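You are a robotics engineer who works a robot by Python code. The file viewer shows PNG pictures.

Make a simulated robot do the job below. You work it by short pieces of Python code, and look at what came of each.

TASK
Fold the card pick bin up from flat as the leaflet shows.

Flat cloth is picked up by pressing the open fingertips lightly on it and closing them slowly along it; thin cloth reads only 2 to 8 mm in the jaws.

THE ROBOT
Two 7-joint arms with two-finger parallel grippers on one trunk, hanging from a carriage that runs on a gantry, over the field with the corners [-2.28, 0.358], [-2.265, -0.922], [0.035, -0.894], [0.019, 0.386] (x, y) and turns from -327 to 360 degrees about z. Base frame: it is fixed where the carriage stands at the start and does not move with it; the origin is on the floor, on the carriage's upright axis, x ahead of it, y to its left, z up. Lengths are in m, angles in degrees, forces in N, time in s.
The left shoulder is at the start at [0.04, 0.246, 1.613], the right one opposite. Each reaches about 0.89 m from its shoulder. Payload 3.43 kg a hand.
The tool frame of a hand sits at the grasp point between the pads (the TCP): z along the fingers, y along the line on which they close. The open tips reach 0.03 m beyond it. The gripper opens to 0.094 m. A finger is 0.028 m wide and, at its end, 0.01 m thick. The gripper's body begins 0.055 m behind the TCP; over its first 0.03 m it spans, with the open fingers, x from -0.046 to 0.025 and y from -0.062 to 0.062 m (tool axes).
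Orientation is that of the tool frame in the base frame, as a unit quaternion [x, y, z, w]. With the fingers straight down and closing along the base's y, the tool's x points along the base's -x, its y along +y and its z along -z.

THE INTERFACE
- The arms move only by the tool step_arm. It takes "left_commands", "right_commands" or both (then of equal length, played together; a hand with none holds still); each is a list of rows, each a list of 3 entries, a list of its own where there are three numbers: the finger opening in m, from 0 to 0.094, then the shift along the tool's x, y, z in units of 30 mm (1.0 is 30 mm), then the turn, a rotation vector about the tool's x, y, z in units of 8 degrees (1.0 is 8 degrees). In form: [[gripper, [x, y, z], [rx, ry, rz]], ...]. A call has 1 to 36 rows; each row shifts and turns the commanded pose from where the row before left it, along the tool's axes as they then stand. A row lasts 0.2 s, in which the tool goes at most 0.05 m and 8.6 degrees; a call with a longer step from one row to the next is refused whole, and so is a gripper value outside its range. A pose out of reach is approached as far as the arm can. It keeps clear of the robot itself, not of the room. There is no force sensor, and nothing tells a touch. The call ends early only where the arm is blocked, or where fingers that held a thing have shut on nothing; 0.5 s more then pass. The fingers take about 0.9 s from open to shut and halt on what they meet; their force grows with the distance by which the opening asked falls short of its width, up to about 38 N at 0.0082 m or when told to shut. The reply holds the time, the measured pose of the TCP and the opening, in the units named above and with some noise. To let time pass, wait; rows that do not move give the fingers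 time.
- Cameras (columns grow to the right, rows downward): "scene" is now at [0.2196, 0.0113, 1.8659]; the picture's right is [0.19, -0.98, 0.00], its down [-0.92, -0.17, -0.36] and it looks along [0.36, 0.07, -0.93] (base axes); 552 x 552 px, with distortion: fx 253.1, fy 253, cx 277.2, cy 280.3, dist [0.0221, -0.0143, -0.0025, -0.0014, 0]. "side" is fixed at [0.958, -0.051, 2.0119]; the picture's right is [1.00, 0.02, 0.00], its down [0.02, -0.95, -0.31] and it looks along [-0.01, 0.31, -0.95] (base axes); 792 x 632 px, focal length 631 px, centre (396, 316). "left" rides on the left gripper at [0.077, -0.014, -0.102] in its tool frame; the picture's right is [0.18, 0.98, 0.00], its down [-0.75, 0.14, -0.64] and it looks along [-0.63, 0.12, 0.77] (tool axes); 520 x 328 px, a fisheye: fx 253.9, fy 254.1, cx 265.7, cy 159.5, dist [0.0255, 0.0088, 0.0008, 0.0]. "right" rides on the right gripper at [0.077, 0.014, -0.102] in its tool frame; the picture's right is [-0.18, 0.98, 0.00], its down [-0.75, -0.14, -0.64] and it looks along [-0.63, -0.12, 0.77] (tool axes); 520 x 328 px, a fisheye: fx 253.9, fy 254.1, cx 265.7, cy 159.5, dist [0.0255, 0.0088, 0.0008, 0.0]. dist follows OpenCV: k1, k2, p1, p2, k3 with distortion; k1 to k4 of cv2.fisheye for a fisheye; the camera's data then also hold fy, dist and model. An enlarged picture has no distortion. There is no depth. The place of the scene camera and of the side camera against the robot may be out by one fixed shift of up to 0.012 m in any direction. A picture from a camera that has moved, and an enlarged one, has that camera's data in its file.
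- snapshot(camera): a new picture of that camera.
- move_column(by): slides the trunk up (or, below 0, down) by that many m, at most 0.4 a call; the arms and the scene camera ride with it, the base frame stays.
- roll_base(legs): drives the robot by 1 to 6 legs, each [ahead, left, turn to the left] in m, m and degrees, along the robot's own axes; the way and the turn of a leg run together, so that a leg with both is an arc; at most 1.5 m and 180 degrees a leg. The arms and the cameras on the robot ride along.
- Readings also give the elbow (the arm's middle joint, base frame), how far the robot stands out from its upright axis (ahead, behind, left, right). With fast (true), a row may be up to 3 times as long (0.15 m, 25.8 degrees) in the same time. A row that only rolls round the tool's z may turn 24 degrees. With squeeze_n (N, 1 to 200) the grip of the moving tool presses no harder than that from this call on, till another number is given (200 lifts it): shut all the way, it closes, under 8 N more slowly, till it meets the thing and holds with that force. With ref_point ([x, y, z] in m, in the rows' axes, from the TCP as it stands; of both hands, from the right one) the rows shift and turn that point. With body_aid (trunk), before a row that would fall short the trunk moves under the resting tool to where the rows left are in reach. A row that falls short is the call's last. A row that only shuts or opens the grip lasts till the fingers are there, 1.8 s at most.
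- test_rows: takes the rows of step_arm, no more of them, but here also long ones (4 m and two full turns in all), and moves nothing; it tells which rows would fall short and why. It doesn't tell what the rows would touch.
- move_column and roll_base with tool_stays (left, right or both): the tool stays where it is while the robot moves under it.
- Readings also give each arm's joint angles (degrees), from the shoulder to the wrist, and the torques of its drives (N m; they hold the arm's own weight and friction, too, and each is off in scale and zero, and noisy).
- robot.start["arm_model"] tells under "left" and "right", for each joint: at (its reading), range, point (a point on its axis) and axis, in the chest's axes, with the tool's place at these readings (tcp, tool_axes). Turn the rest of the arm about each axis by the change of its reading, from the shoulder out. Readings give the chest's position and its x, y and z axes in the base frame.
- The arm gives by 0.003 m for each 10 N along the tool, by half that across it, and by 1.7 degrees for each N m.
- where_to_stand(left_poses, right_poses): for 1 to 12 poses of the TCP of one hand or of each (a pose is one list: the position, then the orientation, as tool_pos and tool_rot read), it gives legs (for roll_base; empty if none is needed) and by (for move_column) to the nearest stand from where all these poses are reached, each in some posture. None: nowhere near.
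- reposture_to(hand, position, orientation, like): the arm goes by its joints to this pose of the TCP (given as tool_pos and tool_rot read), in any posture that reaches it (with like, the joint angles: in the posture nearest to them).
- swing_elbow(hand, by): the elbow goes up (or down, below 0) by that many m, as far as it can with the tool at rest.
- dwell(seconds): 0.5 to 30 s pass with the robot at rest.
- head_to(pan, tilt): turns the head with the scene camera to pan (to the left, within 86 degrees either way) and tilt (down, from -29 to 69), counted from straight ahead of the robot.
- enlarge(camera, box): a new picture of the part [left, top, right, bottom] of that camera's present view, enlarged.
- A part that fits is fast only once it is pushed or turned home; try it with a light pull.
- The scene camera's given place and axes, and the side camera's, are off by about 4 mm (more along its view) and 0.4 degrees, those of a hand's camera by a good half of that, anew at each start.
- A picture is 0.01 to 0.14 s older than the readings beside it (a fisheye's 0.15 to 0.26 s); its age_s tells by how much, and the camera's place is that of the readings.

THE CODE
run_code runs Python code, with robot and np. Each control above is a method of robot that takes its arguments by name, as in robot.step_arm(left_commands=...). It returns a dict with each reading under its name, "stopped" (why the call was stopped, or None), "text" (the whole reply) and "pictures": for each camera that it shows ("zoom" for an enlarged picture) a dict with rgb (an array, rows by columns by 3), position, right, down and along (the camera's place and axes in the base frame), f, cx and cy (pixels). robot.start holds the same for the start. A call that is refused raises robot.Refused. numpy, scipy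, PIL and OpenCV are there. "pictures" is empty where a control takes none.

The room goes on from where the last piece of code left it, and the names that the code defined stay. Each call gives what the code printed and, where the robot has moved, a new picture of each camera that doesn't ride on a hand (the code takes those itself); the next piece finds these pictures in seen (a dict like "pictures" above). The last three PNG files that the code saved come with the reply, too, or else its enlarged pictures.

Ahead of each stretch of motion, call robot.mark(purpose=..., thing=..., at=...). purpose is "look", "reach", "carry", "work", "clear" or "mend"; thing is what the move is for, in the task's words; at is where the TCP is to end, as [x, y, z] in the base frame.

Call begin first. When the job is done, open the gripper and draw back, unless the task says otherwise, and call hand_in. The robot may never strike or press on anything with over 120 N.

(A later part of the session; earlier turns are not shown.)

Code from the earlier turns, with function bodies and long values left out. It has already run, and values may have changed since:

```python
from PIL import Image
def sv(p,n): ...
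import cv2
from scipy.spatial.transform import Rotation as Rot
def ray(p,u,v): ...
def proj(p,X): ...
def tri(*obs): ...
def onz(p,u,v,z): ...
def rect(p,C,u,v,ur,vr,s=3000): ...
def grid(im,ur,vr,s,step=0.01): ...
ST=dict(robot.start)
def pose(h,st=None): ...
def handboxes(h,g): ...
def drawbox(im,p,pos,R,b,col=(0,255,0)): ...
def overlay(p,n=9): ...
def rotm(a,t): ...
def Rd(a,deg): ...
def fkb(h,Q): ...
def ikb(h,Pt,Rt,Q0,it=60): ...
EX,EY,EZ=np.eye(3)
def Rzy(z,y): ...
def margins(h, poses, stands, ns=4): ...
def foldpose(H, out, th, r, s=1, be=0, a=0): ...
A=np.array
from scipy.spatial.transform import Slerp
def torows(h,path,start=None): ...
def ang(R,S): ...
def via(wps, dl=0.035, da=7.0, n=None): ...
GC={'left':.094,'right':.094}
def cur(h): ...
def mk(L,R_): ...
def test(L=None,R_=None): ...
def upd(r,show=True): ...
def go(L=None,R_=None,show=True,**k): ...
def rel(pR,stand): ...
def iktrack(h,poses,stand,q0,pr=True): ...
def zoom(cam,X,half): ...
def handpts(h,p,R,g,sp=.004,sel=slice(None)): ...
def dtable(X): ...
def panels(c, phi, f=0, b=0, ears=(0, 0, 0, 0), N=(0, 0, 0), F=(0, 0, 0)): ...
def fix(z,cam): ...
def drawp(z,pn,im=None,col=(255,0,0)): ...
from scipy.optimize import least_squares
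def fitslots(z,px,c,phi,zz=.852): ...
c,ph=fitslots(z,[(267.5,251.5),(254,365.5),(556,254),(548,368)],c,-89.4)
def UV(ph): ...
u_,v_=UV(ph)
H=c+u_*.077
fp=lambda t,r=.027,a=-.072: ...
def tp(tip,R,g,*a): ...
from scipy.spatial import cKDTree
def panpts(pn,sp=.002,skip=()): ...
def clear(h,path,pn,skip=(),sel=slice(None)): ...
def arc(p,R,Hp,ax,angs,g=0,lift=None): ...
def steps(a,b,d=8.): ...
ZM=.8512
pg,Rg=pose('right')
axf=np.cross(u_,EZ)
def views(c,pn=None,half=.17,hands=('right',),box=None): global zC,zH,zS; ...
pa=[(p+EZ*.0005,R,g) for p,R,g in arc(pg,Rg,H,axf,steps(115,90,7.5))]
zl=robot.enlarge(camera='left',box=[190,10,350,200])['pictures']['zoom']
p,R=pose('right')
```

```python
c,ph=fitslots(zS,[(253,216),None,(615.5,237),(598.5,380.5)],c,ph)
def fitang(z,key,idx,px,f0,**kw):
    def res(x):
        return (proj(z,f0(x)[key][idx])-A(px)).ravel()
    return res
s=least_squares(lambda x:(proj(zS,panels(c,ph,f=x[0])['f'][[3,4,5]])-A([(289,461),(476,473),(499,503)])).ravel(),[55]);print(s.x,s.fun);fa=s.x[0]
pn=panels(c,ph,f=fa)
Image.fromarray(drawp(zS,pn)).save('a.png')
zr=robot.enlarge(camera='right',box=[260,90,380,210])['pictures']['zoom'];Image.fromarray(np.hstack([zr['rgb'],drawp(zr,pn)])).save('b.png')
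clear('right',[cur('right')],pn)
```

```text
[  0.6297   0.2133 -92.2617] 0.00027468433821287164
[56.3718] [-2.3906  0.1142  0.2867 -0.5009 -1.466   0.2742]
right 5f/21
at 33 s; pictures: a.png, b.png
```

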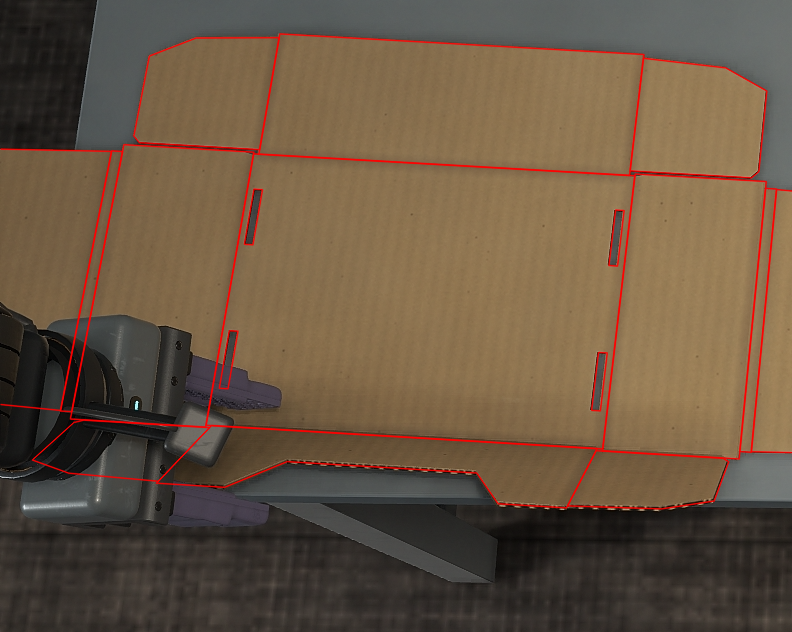

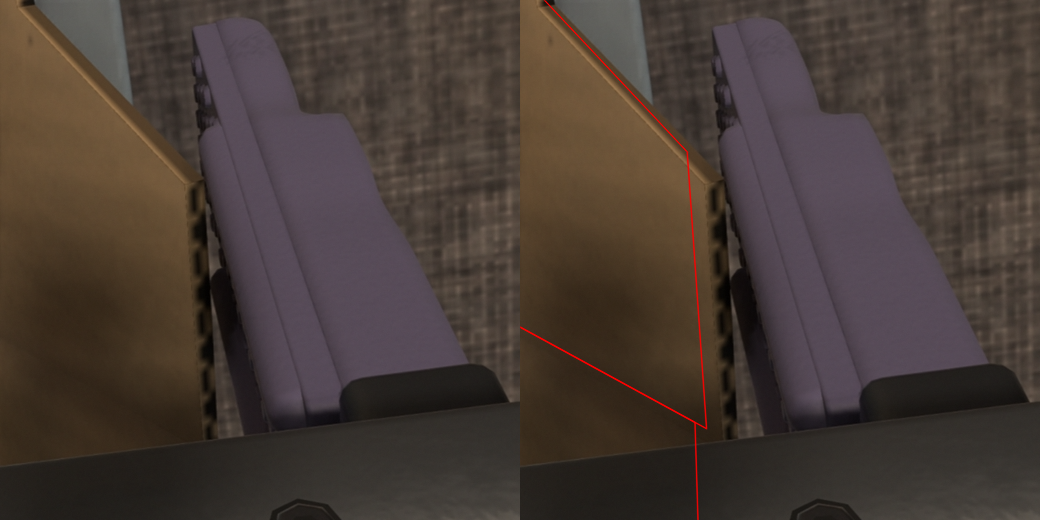

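```python
robot.mark(purpose="reach",thing="floor of the card pick bin (to hold it down)",at=[.60,.27,.88])
r=robot.move_column(by=0.15,tool_stays='right');upd(r)
u_,v_=UV(ph)
def B(u,v,z=0): return c+u*u_+v*v_+z*EZ
def lowest(h,R,g): return handpts(h,np.zeros(3),R,max(g,.005))[:,2].min()
def pinpose(h,xy,R,g,press):
    p=A([xy[0],xy[1],0.])-R@[0,0,.03];p[2]=ZM+.0014-lowest(h,R,g)-press;return (p,R,g)
RL=Rzy([.40,-.35,-.85],[0,1,0])
print(RL,ang(RL,pose('left')[1]))
RL=Rzy([.42,-.35,-.84],[.77,-.64,0]);print(RL,ang(RL,pose('left')[1]))
RR=Rzy([.25,.34,-.9],[0,-1,0]);print(RR,ang(RR,pose('right')[1]))
```

```text
t 35.8 base [0.0147, 0.1838, 14.9] chest [0.0165, 0.1848, 1.37]
left [0.2791, 0.4041, 1.0058] g 0.0488 q [-38.2, 43.2, -27.6, 124.5, 14.3, 16.7, -74.6] tq [-1.06, 5.02, 2.72, 10.04, 0.31, 0.98, -0.02] el [-0.1987, 0.6131, 1.1519]
right [0.5449, 0.119, 0.9038] g 0.0499 q [88.9, 28.6, -130.0, 98.9, -47.1, -26.3, -8.8] tq [19.61, -0.02, 7.32, -0.77, 0.22, -0.41, 0.06] el [0.4533, -0.1004, 1.3429]
[[-0.9048  0.1487  0.399 ]
 [-0.      0.9371 -0.3491]
 [-0.4258 -0.3159 -0.8479]] 124.69691449238263
[[ 0.6392  0.6448  0.4191]
 [ 0.769  -0.5354 -0.3492]
 [-0.0008  0.5455 -0.8381]] 59.9817688363951
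[[ 0.9635  0.0915  0.2515]
 [ 0.     -0.9397  0.342 ]
 [ 0.2676 -0.3296 -0.9054]] 20.326488835063326
at 36 s; pictures: scene, side
```

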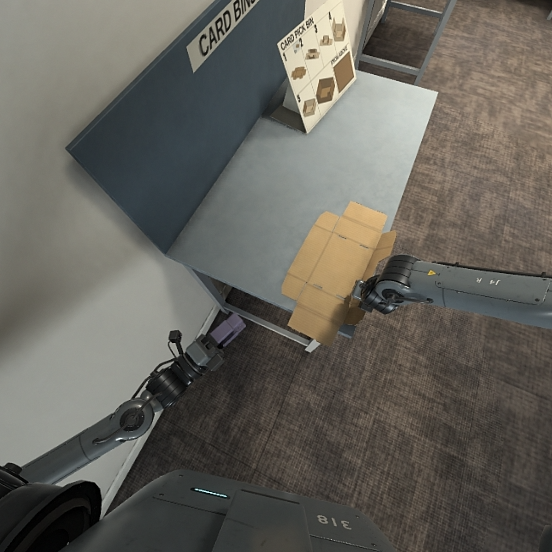

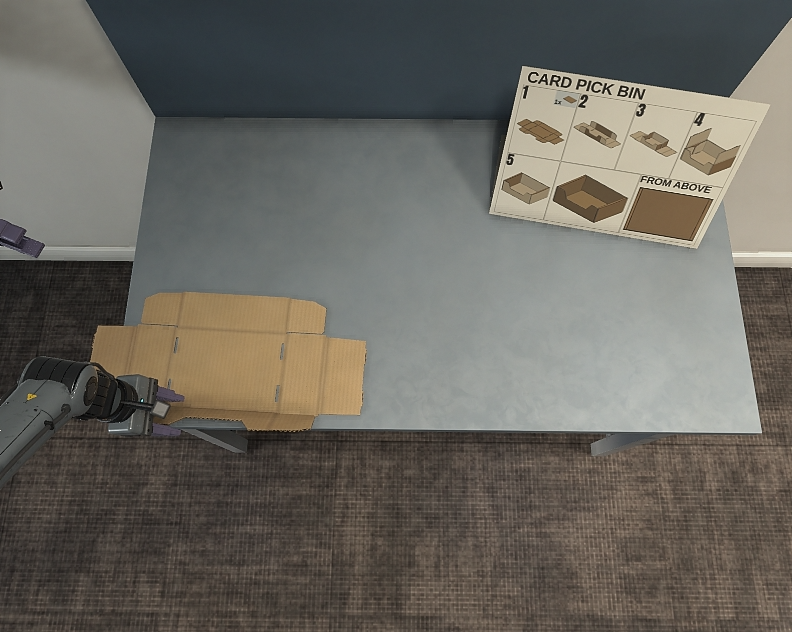

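```python
def Rzx(z,x):
    z=A(z,float);z/=np.linalg.norm(z);x=A(x,float);x=x-z*(x@z);x/=np.linalg.norm(x);return np.stack([x,np.cross(z,x),z],1)
def push(Hp,out,th,r,R,side,gap=0,g=0,up=EZ):
    cs,sn=np.cos(np.radians(th)),np.sin(np.radians(th));d=cs*out+sn*up;n=-sn*out+cs*up
    return (Hp+r*d-n*(.0014+.004+gap)-R@[0,side*.0082,.026],R,g)
def hh(L,R_):
    n=max(len(L),len(R_));L=L+[L[-1]]*(n-len(L));R_=R_+[R_[-1]]*(n-len(R_))
    print('hand-hand',[int(1000*cKDTree(handpts('left',*a[:3],sp=.008)).query(handpts('right',*b[:3],sp=.008))[0].min()) for a,b in zip(L,R_)])
RL=Rzx([.30,-.48,-.82],[.48,.30,0])
pin=pinpose('left',B(-.052,-.068),RL,0,.005)
RR=Rzx(-u_*.34-EZ*.94,v_)
Hf=B(.077,-.082)
p,R=pose('right')
Lp=via([cur('left'),(pin[0]+A([-.015,.02,.05]),RL,0),(pin[0]+EZ*.012,RL,0,.025),(*pin,.006)])
st=push(Hf,u_,36,.055,RR,-1)
Rp=via([cur('right'),(p+EZ*.045+u_*.012,R,.05,.025),(p+EZ*.048+u_*.062,RR,.03,.025),(st[0]+EZ*.025+u_*.008,RR,0,.012),(*st,.012)])
clear('left',Lp,pn);clear('right',Rp,panels(c,ph,f=52));
Rq=[push(Hf,u_,t,.055,RR,-1) for t in steps(36,150,10)]
hh(Lp,Rp+Rq);test(Lp,Rp+Rq+[push(Hf,u_,175,.055,RR,-1)])
for t in(60,90,120,150,175): clear('right',[push(Hf,u_,t,.055,RR,-1)],panels(c,ph,f=t))
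```

```text
left -/141 -/124 -/113 -/105 -/98 -/90 -/80 -/70 58bN/59 45b/47 24base/26 7base/8 0base/1 0base/-2
right 6f/51 15f/66 21f/70 17f/73 18f/77 23f/82 19f/77 8f/63 7f/51 7f/39 3f/28
hand-hand [236, 221, 220, 220, 224, 224, 213, 203, 194, 180, 163, 152, 147, 142, 135, 127, 119, 111, 102, 93, 84, 75, 67]
rows [24, 24] every row is in reach
right 1f/39
right 1f/45
right 1f/41
right 1f/22
right 0base/0
at 36 s; pictures: scene, side
```

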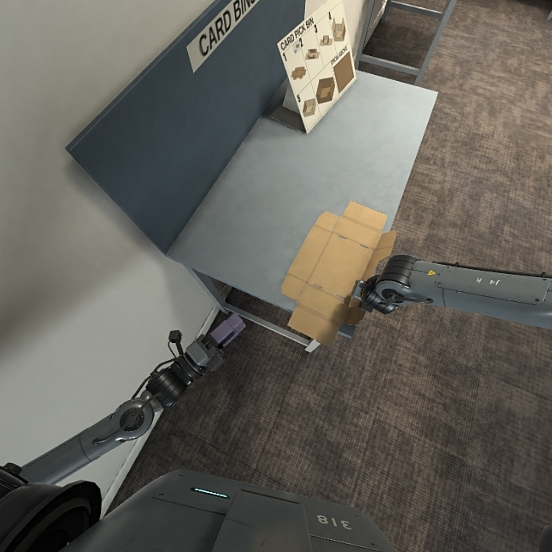

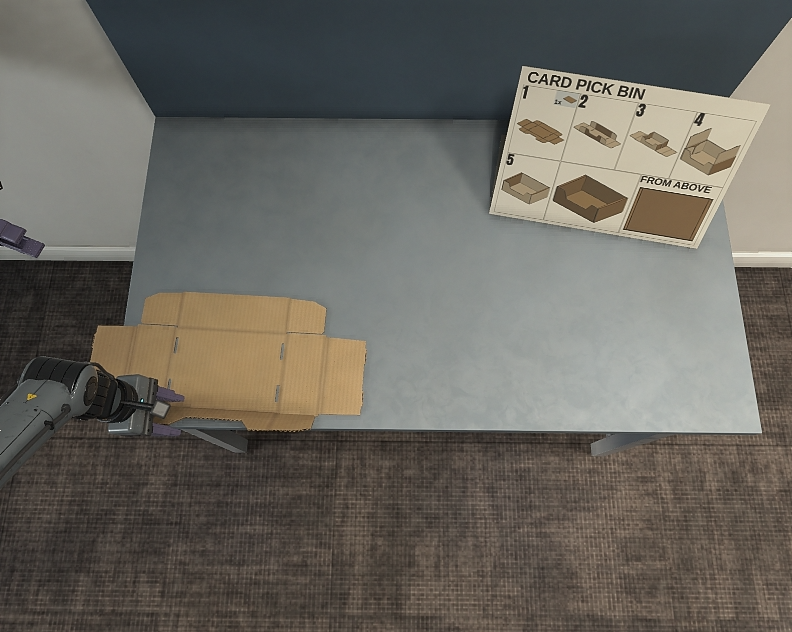

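```python
def standnow(): return (ST['chest position'][0],ST['chest position'][1],ST['robot x, y, heading'][2],ST['chest position'][2])
o=iktrack('left',Lp[::3]+Lp[-1:],standnow(),ST['left_joint angles'])
st=(push(Hf,u_,45,.055,RR,-1)[0]+u_*.016,RR,0)
Rp=via([cur('right'),(p+EZ*.045+u_*.012,R,.05,.025),(p+EZ*.046+u_*.062,RR,.03,.025),(st[0]+EZ*.02+u_*.005,RR,0,.012),(*st,.012)])
clear('right',Rp,panels(c,ph,f=48))
if max(x[1][3][1] for x in o)<.68:
    go(Lp,Rp);views(c,panels(c,ph,f=55),hands=('left','right'))
```

```text
[-25.  48. -36. 124.  14.   6. -71.] 0.0 elbow [-0.15  0.64  1.14]
   [  5.  45. -45. 117.  -9. -16. -59.] 0.0 elbow [-0.02  0.66  1.12]
   [ 31.  35. -54. 100. -36. -22. -47.] 0.0 elbow [0.11 0.64 1.13]
   [ 53.  21. -72.  76. -52. -15. -39.] 0.0 elbow [0.23 0.59 1.18]
   [ 55.  15. -81.  65. -44.  -9. -40.] 0.0 elbow [0.25 0.56 1.18]
   [ 56.  15. -83.  65. -43.  -8. -39.] 0.0 elbow [0.25 0.56 1.19]
right 2f/51 14f/66 19f/69 21f/71 19f/75 23f/80 18f/75 10f/61 10f/50 11f/39
t 38.9 base [0.0147, 0.1838, 14.9] chest [0.0165, 0.1849, 1.3697]
left [0.5564, 0.2817, 0.8822] g 0.0 q [41.8, 10.3, -53.4, 62.2, -53.8, -24.5, -59.0] tq [11.25, -2.3, 6.52, 6.16, 0.36, 0.11, -0.02] el [0.2139, 0.5303, 1.1278]
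right [0.5419, 0.0634, 0.9085] g 0.0 q [85.9, 49.3, -124.5, 95.8, -35.2, 2.9, -28.4] tq [18.22, 1.04, 8.38, -0.5, 0.75, 0.16, 0.06] el [0.4113, -0.2159, 1.3344]
 err left [ 1.7 -0.7  2.8] mm [-0.  -0.3 -0.1]
 err right [ 0.2 -1.   0.6] mm [-0.1 -0.5  0.2]
at 39 s; pictures: scene, side, a.png, b.png, c.png
```

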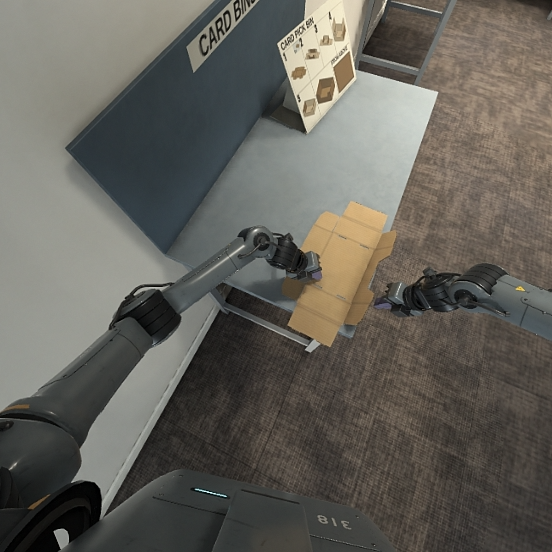

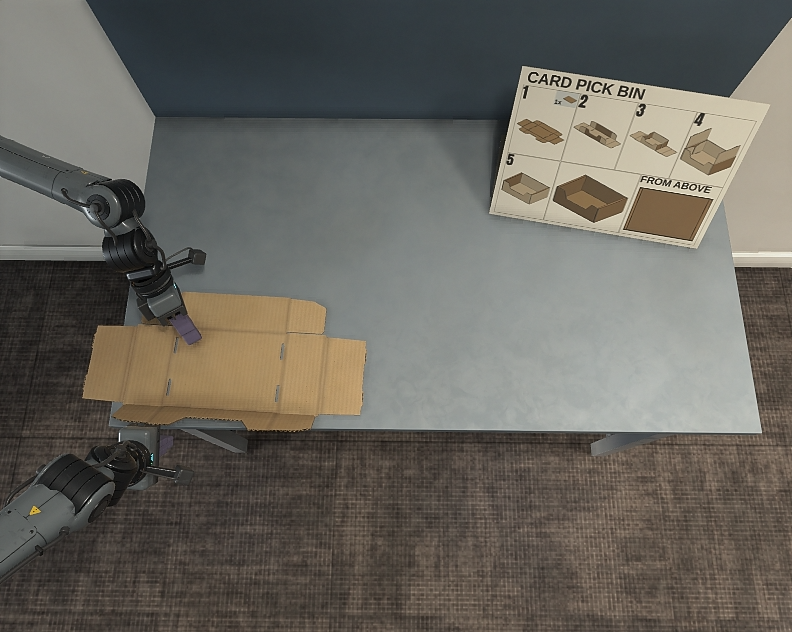

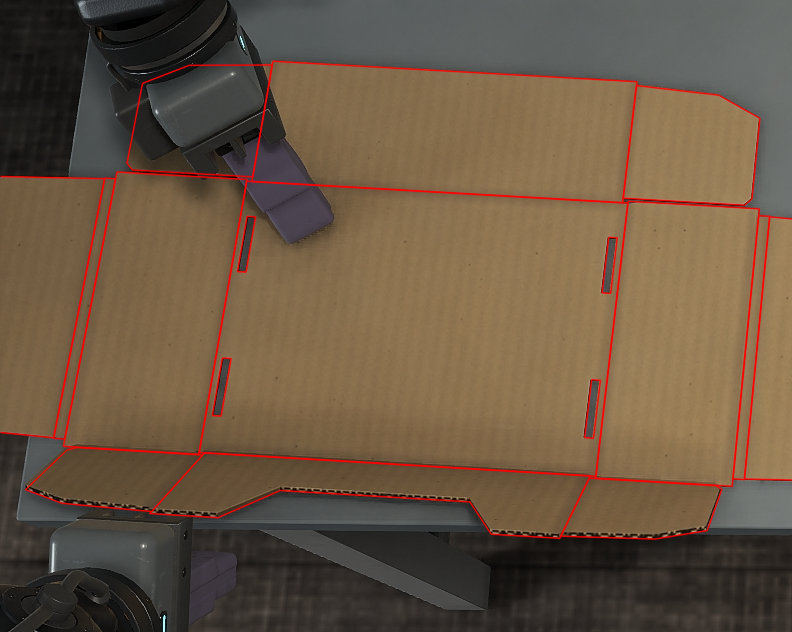

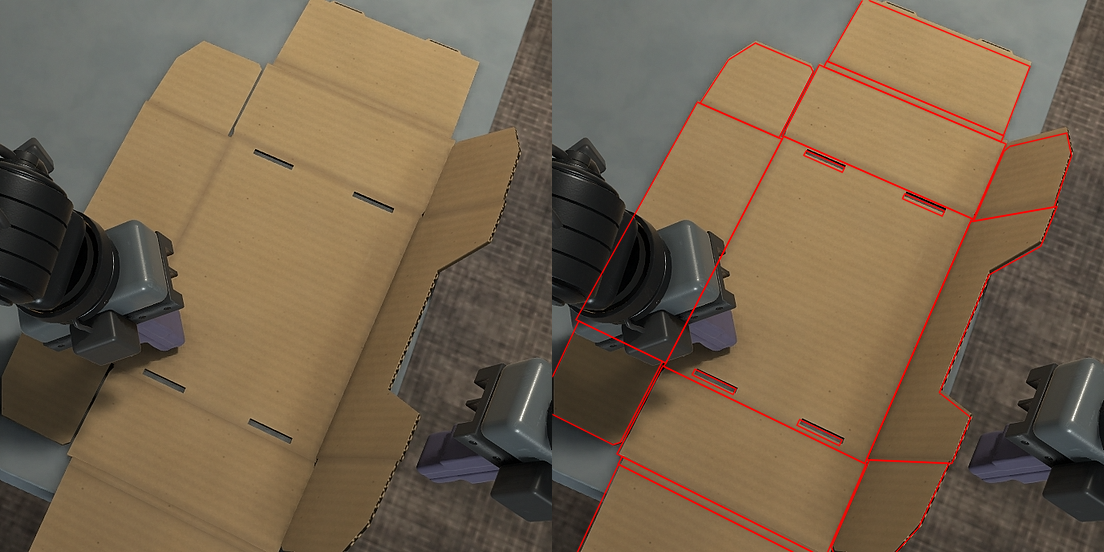

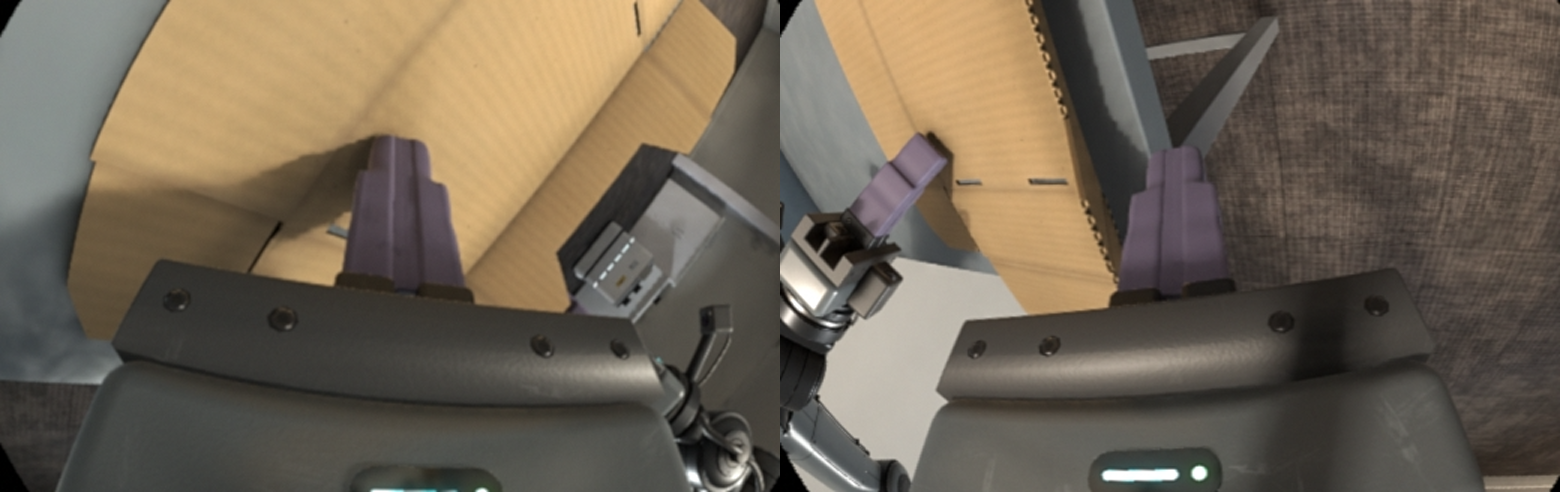

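```python
def push(Hp,out,th,r,R,side,gap=0,g=0,up=EZ):
    cs,sn=np.cos(np.radians(th)),np.sin(np.radians(th));d=cs*out+sn*up;n=-sn*out+cs*up
    return (Hp+r*d-n*(.0014+.004+gap)-R@[0,side*(.006+g/2),.026],R,g)
p,R=pose('left')
Rq=[push(Hf,u_,t,.055,RR,-1) for t in steps(35,150,10)]
robot.mark(purpose="work",thing="front wall of the card pick bin",at=Rq[-1][0].tolist())
go([(p-EZ*.0035,R,0)],Rq)
views(c,panels(c,ph,f=150),hands=('left','right'))
```

```text
t 41.7 base [0.0147, 0.1837, 14.9] chest [0.0168, 0.1846, 1.3696]
left [0.5566, 0.2828, 0.8812] g 0.0 q [41.8, 10.5, -53.5, 62.1, -53.7, -24.3, -59.3] tq [9.17, -5.37, 3.81, 4.84, 0.2, 0.08, 0.11] el [0.218, 0.5318, 1.1313]
right [0.5457, 0.1655, 0.9094] g 0.0 q [83.7, 35.2, -120.1, 89.8, -37.7, 1.4, -18.6] tq [18.14, -4.5, 10.09, 0.53, 2.84, 0.37, 0.08] el [0.4412, -0.1385, 1.3207]
 err left [0.2 1.1 2.5] mm [ 0.  -0.  -0.1]
 err right [-0.2 -4.5  3.6] mm [-0.3  0.2 -0.4]
at 42 s; pictures: scene, side, a.png, b.png, c.png
```

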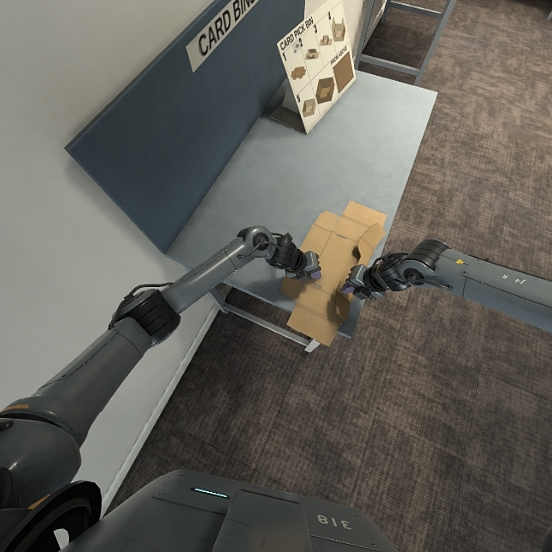

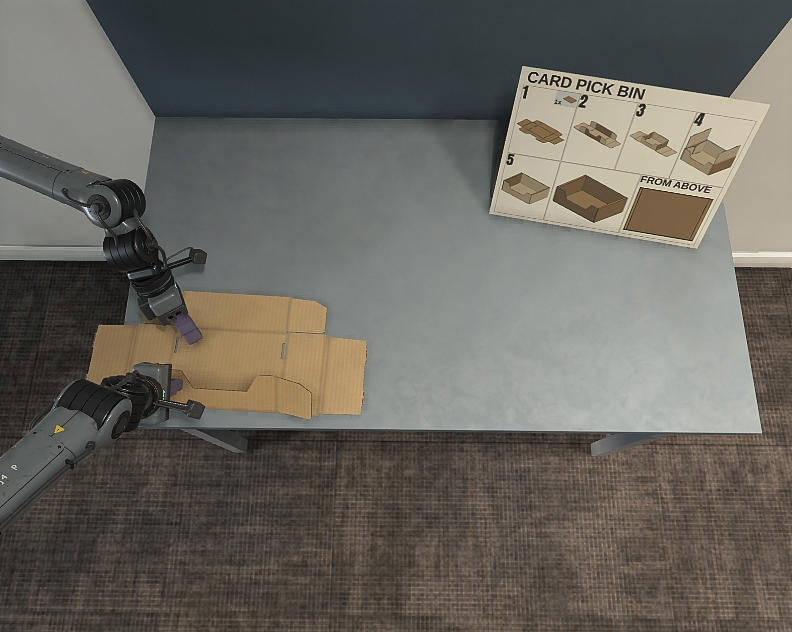

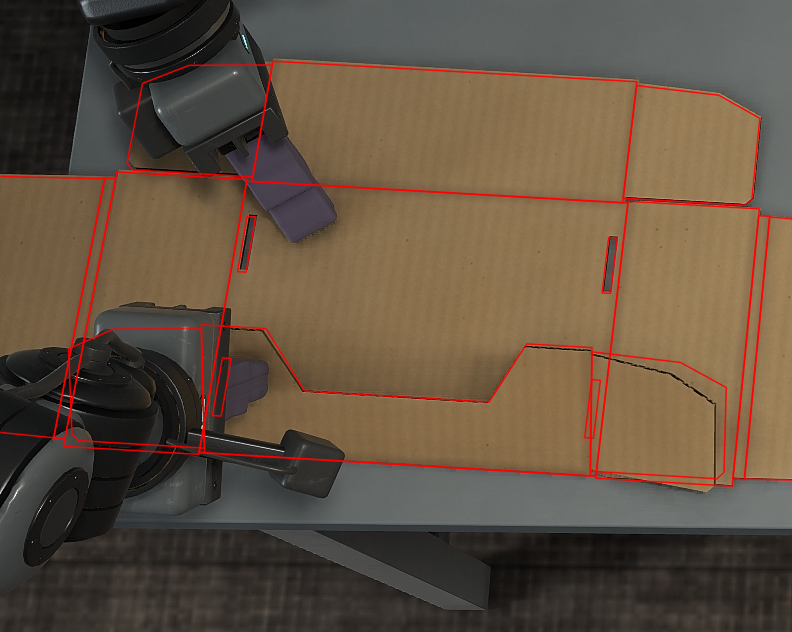

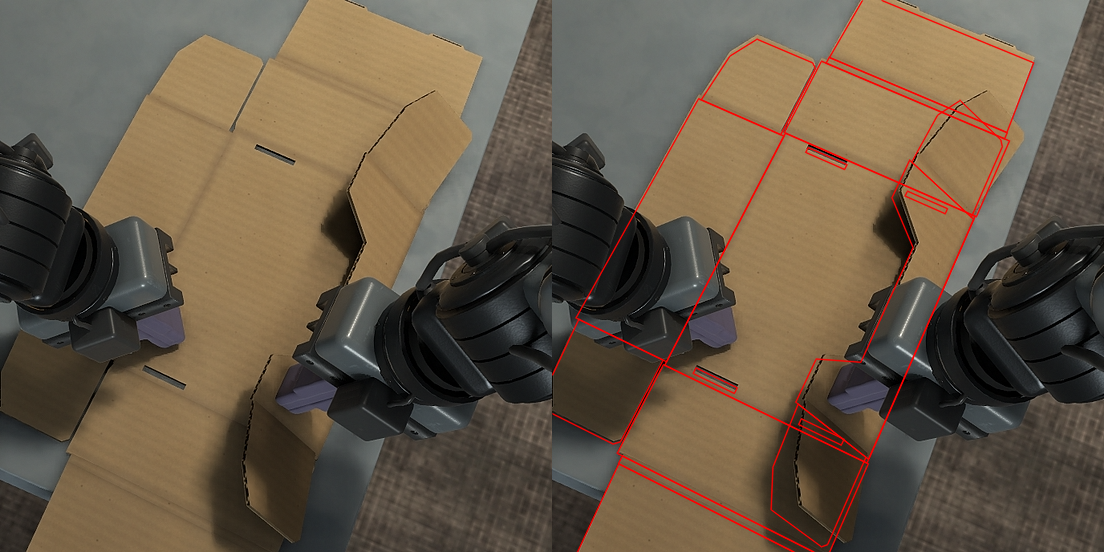

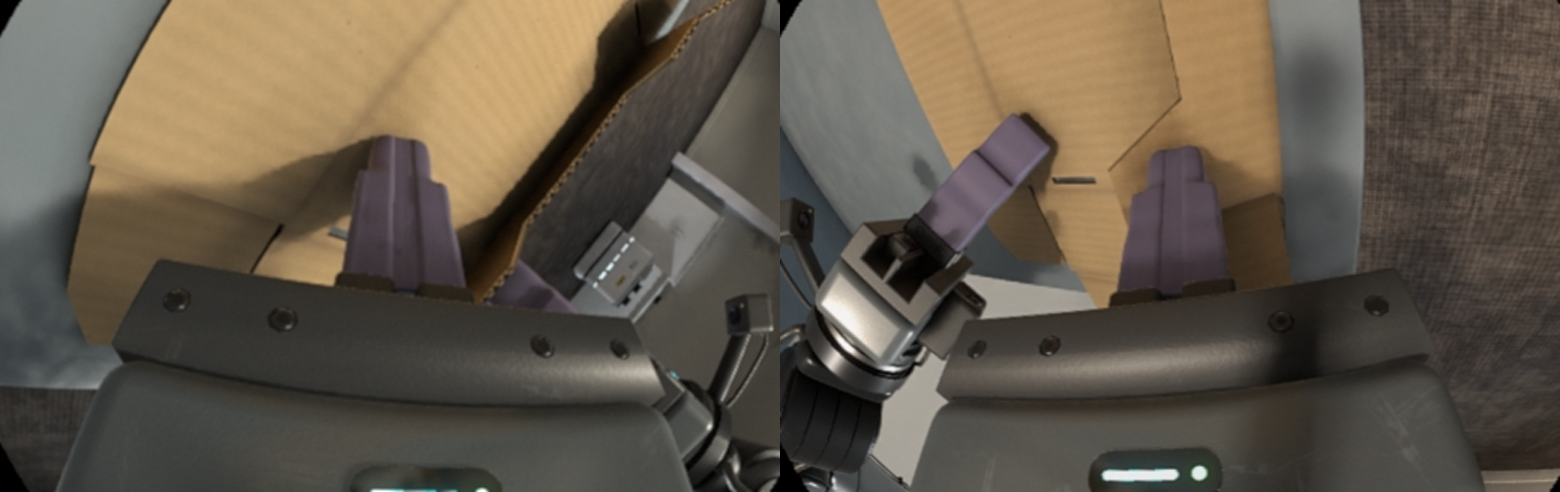

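```python
Rq=[push(Hf,u_,t,.055,RR,-1) for t in steps(146,60,12)]
go(None,Rq)
views(c,panels(c,ph,f=75),hands=('left','right'))
```

```text
t 44.6 base [0.0147, 0.1838, 14.9] chest [0.0157, 0.1854, 1.369]
left [0.5567, 0.2831, 0.8813] g 0.0 q [41.8, 10.4, -53.5, 62.1, -53.5, -24.2, -59.3] tq [9.05, -3.11, 4.18, 3.71, 0.16, -0.17, -0.01] el [0.218, 0.5318, 1.1313]
right [0.5428, 0.0986, 0.9133] g 0.0 q [84.9, 45.6, -121.7, 94.8, -36.7, 2.3, -25.5] tq [18.98, 0.71, 8.74, -0.38, 0.74, 0.2, 0.07] el [0.4195, -0.1955, 1.3287]
 err right [-0.   5.6 -5.2] mm [0.4 0.  0.2]
at 45 s; pictures: scene, side, a.png, b.png, c.png
```

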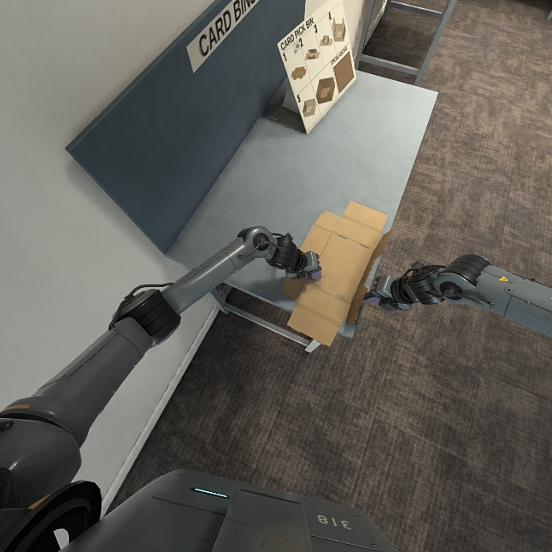

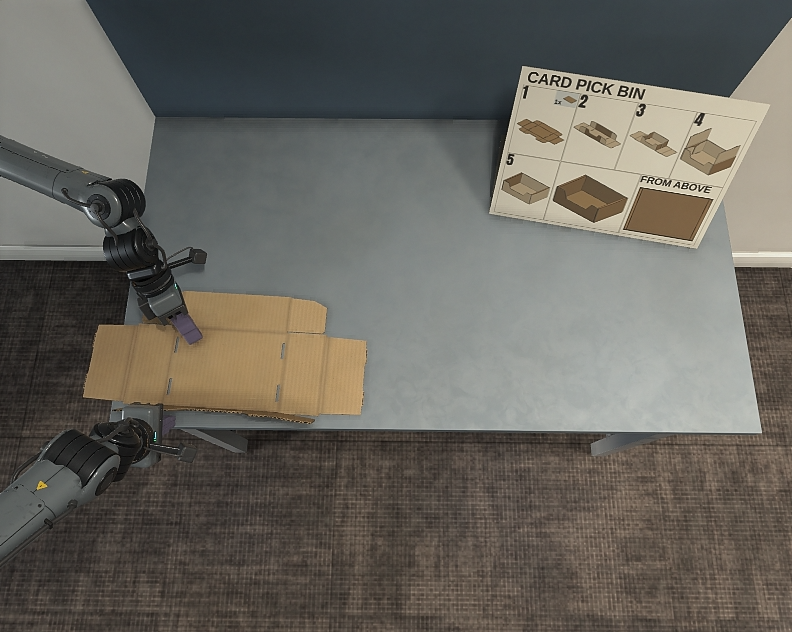

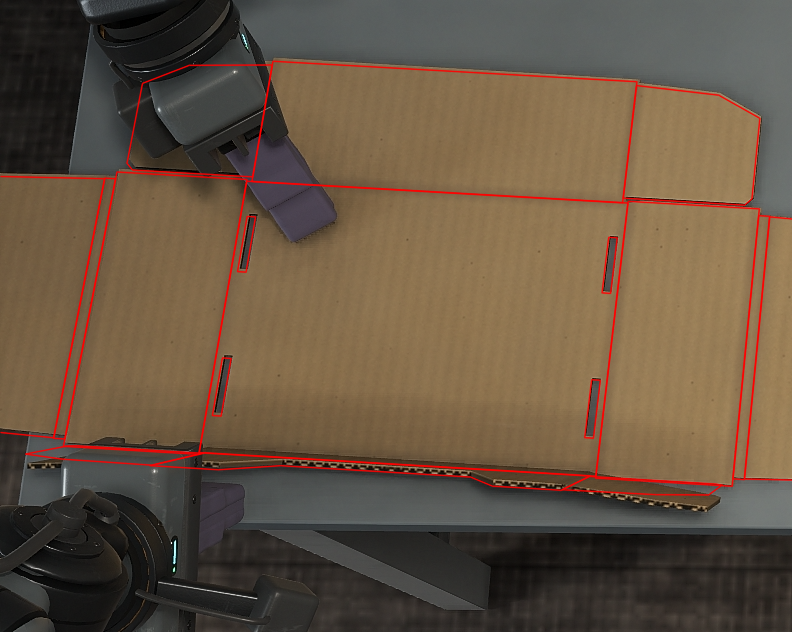

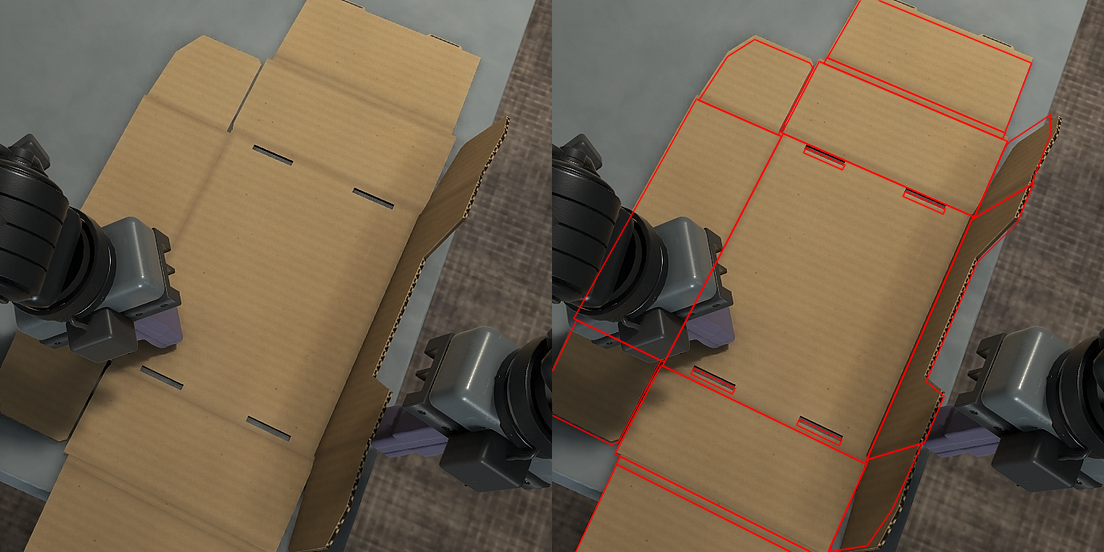

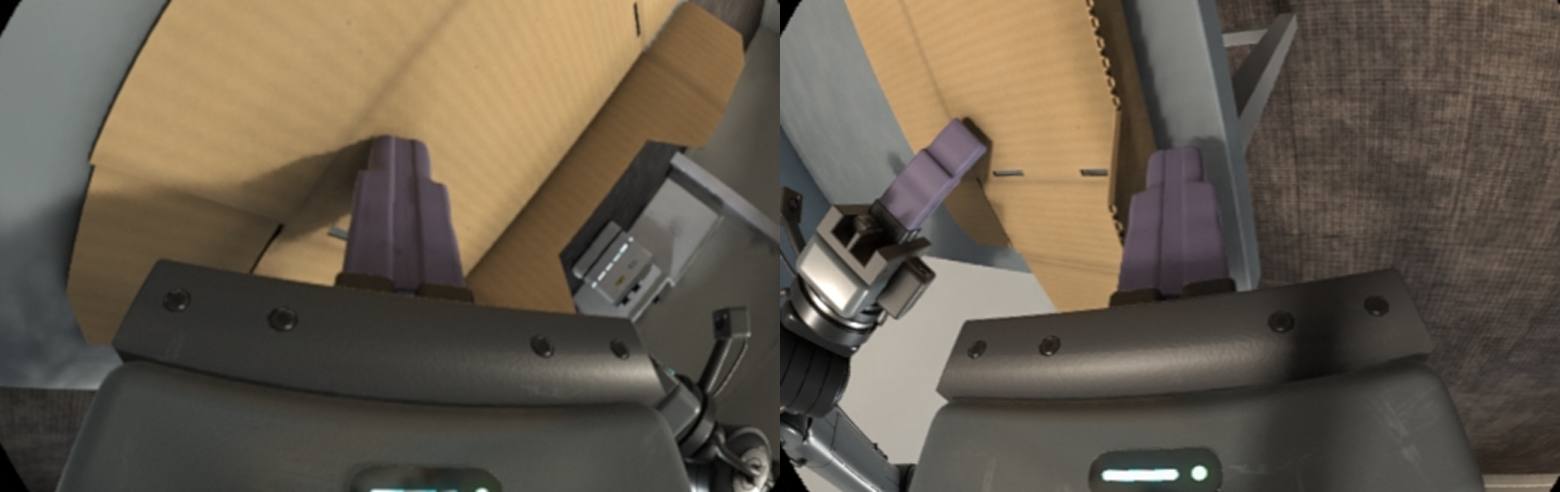

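```python
c,ph=fitslots(zS,[(246,242),(223,385),(609.5,264),(592.5,407.5)],c,ph);u_,v_=UV(ph)
s=least_squares(lambda x:(proj(zS,panels(c,ph,f=x[0])['f'][[3,4,5]])-A([(283,462),(470,474),(494,483)])).ravel(),[75]);print(s.x,s.fun);fa=s.x[0]
CMD={'right':(pose('right')[0],RR),'left':(pin[0]-EZ*.0035,RL)}
def cur(h): return (*CMD[h],GC[h])
def mk(L,R_):
    if L and R_:
        n=max(len(L),len(R_));L=L+[L[-1]]*(n-len(L));R_=R_+[R_[-1]]*(n-len(R_))
    kw={}
    if L: kw['left_commands']=torows('left',L,CMD['left'])
    if R_: kw['right_commands']=torows('right',R_,CMD['right'])
    return kw
LOG=[]
def go(L=None,R_=None,show=True,**k):
    r=robot.step_arm(**mk(L,R_),**k);upd(r,show);LOG.append(dict(ST))
    if r.get('stopped'): print(r['text'][:600])
    for h,pa in(('left',L),('right',R_)):
        if pa: GC[h]=pa[-1][2];CMD[h]=pa[-1][:2]
        p,R=pose(h);print(' err',h,((p-CMD[h][0])*1000).round(1),'mm',np.degrees(Rot.from_matrix(R@CMD[h][1].T).as_rotvec()).round(1))
        if r.get('stopped'): CMD[h]=pose(h)
    return r
def earpose(c,ph,su,sv_,e,wall=88,cam=1,rho=.058,r=.018,be=10,g=0):
    u,v=UV(ph);cw,sw=np.cos(np.radians(wall)),np.sin(np.radians(wall));d=cw*su*u+sw*EZ;n=-sw*su*u+cw*EZ
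    w=np.cos(np.radians(e))*sv_*v+np.sin(np.radians(e))*n
    R=Rzx(-d*np.cos(np.radians(be))+w*np.sin(np.radians(be)),cam*w)
    return tp(c+su*.077*u+sv_*.105*v+r*d+rho*w,R,g)
c2=A([.512,.225,ZM]);ph2=.6;u2,v2=UV(ph2)
def elev(dirn,el,x): return Rzx(dirn*np.cos(np.radians(el))-EZ*np.sin(np.radians(el)),x)
Hb=c2-.077*u2+.045*v2
PL=[push(Hb,-u2,0,.058,elev(u2,40,v2),1),push(Hb,-u2,150,.058,elev(u2,68,v2),1)]+[earpose(c2,ph2,-1,1,e,80,-1) for e in(0,70,140,72)]+[earpose(c2,ph2,1,1,e,86,1) for e in(-7,70,140,72)]+[tp(c2+v2*.29+EZ*.0,elev(-v2,70,-u2),.06),tp(c2+v2*.08+EZ*.07,elev(-v2,70,-u2),.06),tp(c2+v2*.105+EZ*.02,elev(-v2,90,-u2),.06)]
PR=[foldpose(c+.077*u_,u_,77,.03,s=-1,be=20,a=-.072),foldpose(c2+.077*u2,u2,77,.03,s=-1,be=20,a=-.072),tp(c2+.02*u2-.06*v2,Rzx([.15,.4,-.9],v2),0)]+[earpose(c2,ph2,-1,-1,e,80,-1) for e in(0,70,140,72)]+[earpose(c2,ph2,1,-1,e,86,1) for e in(-7,70,140,72)]+[tp(c2-v2*.29,elev(v2,70,-u2),.06),tp(c2-v2*.08+EZ*.07,elev(v2,70,-u2),.06),tp(c2-v2*.105+EZ*.02,elev(v2,90,-u2),.06)]
for sd in (standnow(),(.016,.185,3,1.37)):
    print(sd);iktrack('left',PL,sd,ST['left_joint angles']);print();iktrack('right',PR,sd,ST['right_joint angles'])
```

```text
[  0.6301   0.2137 -92.3183] 0.0006741229791241699
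[76.0978] [-1.8836  0.8917  0.969   0.4351 -1.0249 -0.8026]
(0.0157, 0.1854, 14.9, 1.369)
   [ 10.  21. -85. 101.  58. -47. -72.] 0.0 elbow [0.02 0.54 1.05]
   [ 13.   3. -47.  94.   7. -82. -64.] 0.0 elbow [0.09 0.45 1.04]
   [ 13.  11. -46.  98.  27. -97.  94.] 0.0 elbow [0.07 0.5  1.05]
   [ 12.   5. -35.  96. -10. -85.  51.] 0.0 elbow [0.08 0.47 1.04]
   [  9.  -4. -23.  93. -43. -83.   2.] 0.0 elbow [0.08 0.42 1.04]
   [ 11.   5. -35.  96.  -6. -85.  45.] 0.0 elbow [0.08 0.47 1.04]
   [ 50. -11. -25.  31. -30. -84. -58.] 0.0 elbow [0.27 0.43 1.18]
   [  38.  -15.  -20.   48.   -1. -102.   -9.] 0.0 elbow [0.23 0.4  1.13]
   [ 39. -21. -10.  43.  -2. -95.  60.] 0.0 elbow [0.24 0.37 1.14]
   [ 44. -15.  -9.  37. -44. -99.  29.] 0.0 elbow [0.25 0.41 1.16]
   [ 31. -10.  29.  61. -38. -98.   5.] 0.0 elbow [0.19 0.44 1.1 ]
   [  20.  -21.   -8.   80.   15. -104.  -14.] 0.0 elbow [0.15 0.35 1.08]
   [ 23. -10. -29.  73.  19. -98.  -3.] 0.0 elbow [0.16 0.4  1.08]

   [  69.   45. -102.  102.  -44.  -34.  -26.] 0.0 elbow [ 0.41 -0.19  1.27]
   [  79.   28. -114.   61.  -51.   27. -124.] 0.0 elbow [ 0.45 -0.09  1.3 ]
   [  67.   44. -104.   95.  -34.  -14. -127.] 0.0 elbow [ 0.4  -0.19  1.26]
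   [  81.   33. -122.  112.  -69.  -29.  -85.] 0.0 elbow [ 0.44 -0.13  1.31]
   [  86.   31. -127.  110.  -58.  -35. -159.] 0.0 elbow [ 0.45 -0.11  1.33]
   [ 116.   -9. -147.  117.   -7.  -14. -172.] 0.2641 elbow [0.4  0.11 1.49]
   [  87.   30. -129.  110.  -56.  -34. -160.] 0.2347 elbow [ 0.45 -0.11  1.34]
   [ 133.  -23. -147.  107.   27.   48. -172.] 0.5455 elbow [0.31 0.16 1.56]
   [ 106.    6. -147.   85.  -17.   38. -172.] 0.5294 elbow [0.44 0.03 1.44]
   [  86.   22. -125.   73.  -50.   19. -151.] 0.1739 elbow [ 0.45 -0.06  1.33]
   [ 105.    6. -147.   84.  -19.   37. -172.] 0.2024 elbow [0.45 0.02 1.43]
   [ 107.   53. -147.   97.  -12.   22. -172.] 0.2474 elbow [ 0.39 -0.24  1.41]
   [ 108.   28. -147.  105.  -13.    7. -172.] 0.2257 elbow [ 0.44 -0.1   1.44]
   [ 101.   16. -147.   96.  -32.    6. -172.] 0.074 elbow [ 0.46 -0.03  1.41]
(0.016, 0.185, 3, 1.37)
   [ -2.  23. -73. 105.  64. -41. -79.] 0.0 elbow [0.03 0.54 1.05]
   [  7.   9. -42. 103.  26. -84. -74.] 0.0 elbow [0.11 0.47 1.04]
   [  4.  19. -37. 107.  28. -98.  99.] 0.0 elbow [0.09 0.53 1.05]
   [  3.  11. -26. 105.  -4. -87.  50.] 0.0 elbow [0.09 0.49 1.04]
   [ -0.  -2. -13. 103. -35. -85.  -5.] 0.0 elbow [0.07 0.42 1.03]
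   [  3.  11. -27. 105.   4. -86.  40.] 0.0 elbow [0.09 0.49 1.04]
   [ 34.  -1. -14.  59. -22. -97. -67.] 0.0 elbow [0.26 0.43 1.11]
   [  29.   -4.  -19.   66.   18. -109.  -23.] 0.0 elbow [0.23 0.41 1.09]
   [  30.  -12.  -12.   61.   28. -103.   37.] 0.0 elbow [0.24 0.36 1.1 ]
   [  28.   -5.  -14.   67.    5. -109.  -11.] 0.0 elbow [0.23 0.4  1.09]
   [  21.   -6.   25.   78.   17. -104.  -41.] 0.0 elbow [0.19 0.42 1.06]
   [  16.  -12.   -7.   91.   36. -108.  -26.] 0.0 elbow [0.17 0.37 1.06]
   [  17.   -1.  -24.   85.   29. -102.   -8.] 0.0 elbow [0.17 0.42 1.05]

   [  71.   29. -103.   91.  -46.  -29.  -31.] 0.0 elbow [ 0.37 -0.18  1.26]
   [  79.    3. -126.   39.  -49.   42. -126.] 0.0 elbow [ 0.4  -0.04  1.29]
   [  71.   28. -108.   84.  -36.   -8. -129.] 0.0 elbow [ 0.37 -0.17  1.26]
   [  82.   19. -121.  102.  -68.  -25.  -93.] 0.0 elbow [ 0.4  -0.13  1.31]
   [  90.   14. -131.  101.  -52.  -27. -162.] 0.0 elbow [ 0.41 -0.1   1.35]
   [ 119.  -23. -147.  108.    2.   -6. -172.] 0.2724 elbow [0.34 0.1  1.5 ]
   [  91.   13. -132.  101.  -51.  -26. -163.] 0.2489 elbow [ 0.41 -0.1   1.35]
   [ 134.  -23. -147.   88.   54.   59. -172.] 0.57 elbow [0.3  0.1  1.56]
   [ 103.  -11. -147.   73.  -10.   47. -172.] 0.5487 elbow [0.39 0.04 1.42]
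   [  85.    1. -131.   56.  -49.   30. -154.] 0.1945 elbow [ 0.4  -0.03  1.32]
   [ 103.  -10. -147.   72.  -12.   47. -172.] 0.2226 elbow [0.39 0.03 1.42]
   [ 105.   30. -147.   90.   -1.   27. -172.] 0.2493 elbow [ 0.37 -0.2   1.42]
   [ 106.   10. -147.   94.   -8.   14. -172.] 0.2256 elbow [ 0.4  -0.08  1.44]
   [ 100.   -2. -147.   85.  -28.   15. -172.] 0.0698 elbow [ 0.4  -0.02  1.4 ]
at 45 s; pictures: none, as the robot has not moved
```

```python
fa=76.5;pn=panels(c,ph,f=fa,ears=(-6,-7,0,0))
G=lambda r,g,*a:(*foldpose(c+.077*u_,u_,fa,r,s=-1,be=20,a=-.072-(r-.03)*.2),g,*a)
p,R,_=cur('right')
Rp=via([cur('right'),(p+EZ*.036+u_*.008,R,0,.02),G(.086,.03,.012),G(.065,.03,.012),G(.03,.025,.018)])
clear('right',Rp,pn)
PR=[foldpose(c2+.077*u2,u2,77,.03,s=-1,be=20,a=-.072)+(0,),tp(c2+.02*u2-.06*v2,Rzx([.15,.4,-.9],v2),0)]+[earpose(c2,ph2,-1,-1,e,80,1) for e in(90,0,70,140,72)]+[earpose(c2,ph2,1,-1,e,86,-1) for e in(-7,)]
test(None,Rp+PR)
```

```text
right 10f/56 11f/69 10f/73 10f/75 17f/75 14f/67 14f/53 13f/38 12f/20
rows [17] every row is in reach
at 45 s; pictures: scene, side
```

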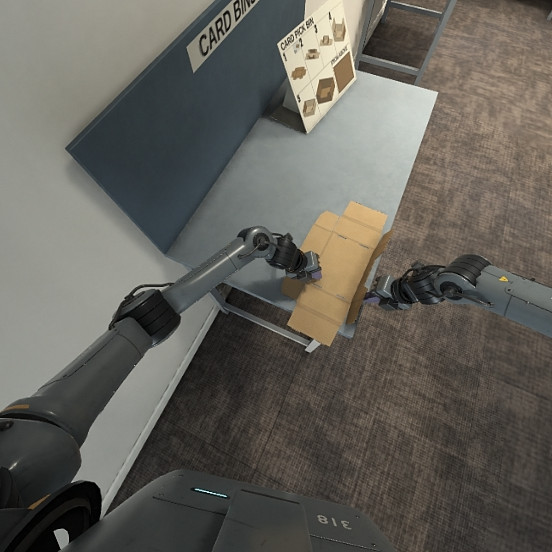

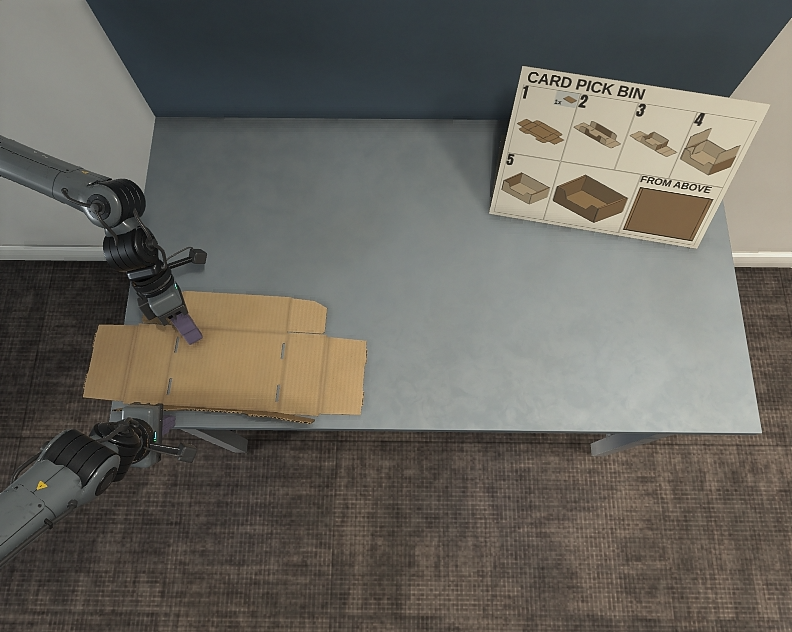

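```python
def elevy(dirn,el,y): return Rzy(dirn*np.cos(np.radians(el))-EZ*np.sin(np.radians(el)),y)
RL0=elevy(u2,50,v2)
p,R,_=cur('left')
Lw=tp([.325,.285,.875],RL0,0)
print(ang(R,RL0))
mid=Slerp([0,1],Rot.from_matrix([R,RL0]))
Lp=via([cur('left'),(p+EZ*.03,R,0,.02),tp([.48,.33,.93],mid(.3).as_matrix(),0),tp([.38,.32,.92],mid(.7).as_matrix(),0),Lw],da=8.3)
Rp2=Rp+[Rp[-1][:2]+(0,)]*4
hh(Lp,Rp2);clear('left',Lp,pn);o=iktrack('left',Lp[::4]+Lp[-1:],standnow(),ST['left_joint angles']);test(Lp,Rp2)
```

```text
140.15289324715732
hand-hand [143, 147, 146, 146, 153, 167, 167, 163, 161, 166, 172, 178, 183, 188, 193, 198, 202, 202, 202]
left 13base/15 28base/29 40b/42 51b/52 59bN/61 -/66 -/68 -/67 -/66 -/65 -/66 -/70 -/75 -/79 57Ni/83 55Ni/87 55Ni/88 53Ni/90 50Ni/94
   [ 45.  12. -58.  65. -54. -22. -53.] 0.0 elbow [0.22 0.54 1.14]
   [ 42.  31. -64.  94. -45. -23. -16.] 0.0 elbow [0.16 0.64 1.15]
   [ 31.  43. -66. 113. -27. -36.   9.] 0.0 elbow [0.08 0.68 1.15]
   [ 17.  44. -69. 123.   1. -52.  16.] 0.0 elbow [0.02 0.66 1.12]
   [  8.  32. -78. 121.  50. -59.   1.] 0.0 elbow [-0.    0.59  1.07]
   [ -7.  19. -68. 116.  62. -53.  -8.] 0.0 elbow [-0.06  0.51  1.04]
rows [19, 19] every row is in reach
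at 45 s; pictures: scene, side
```

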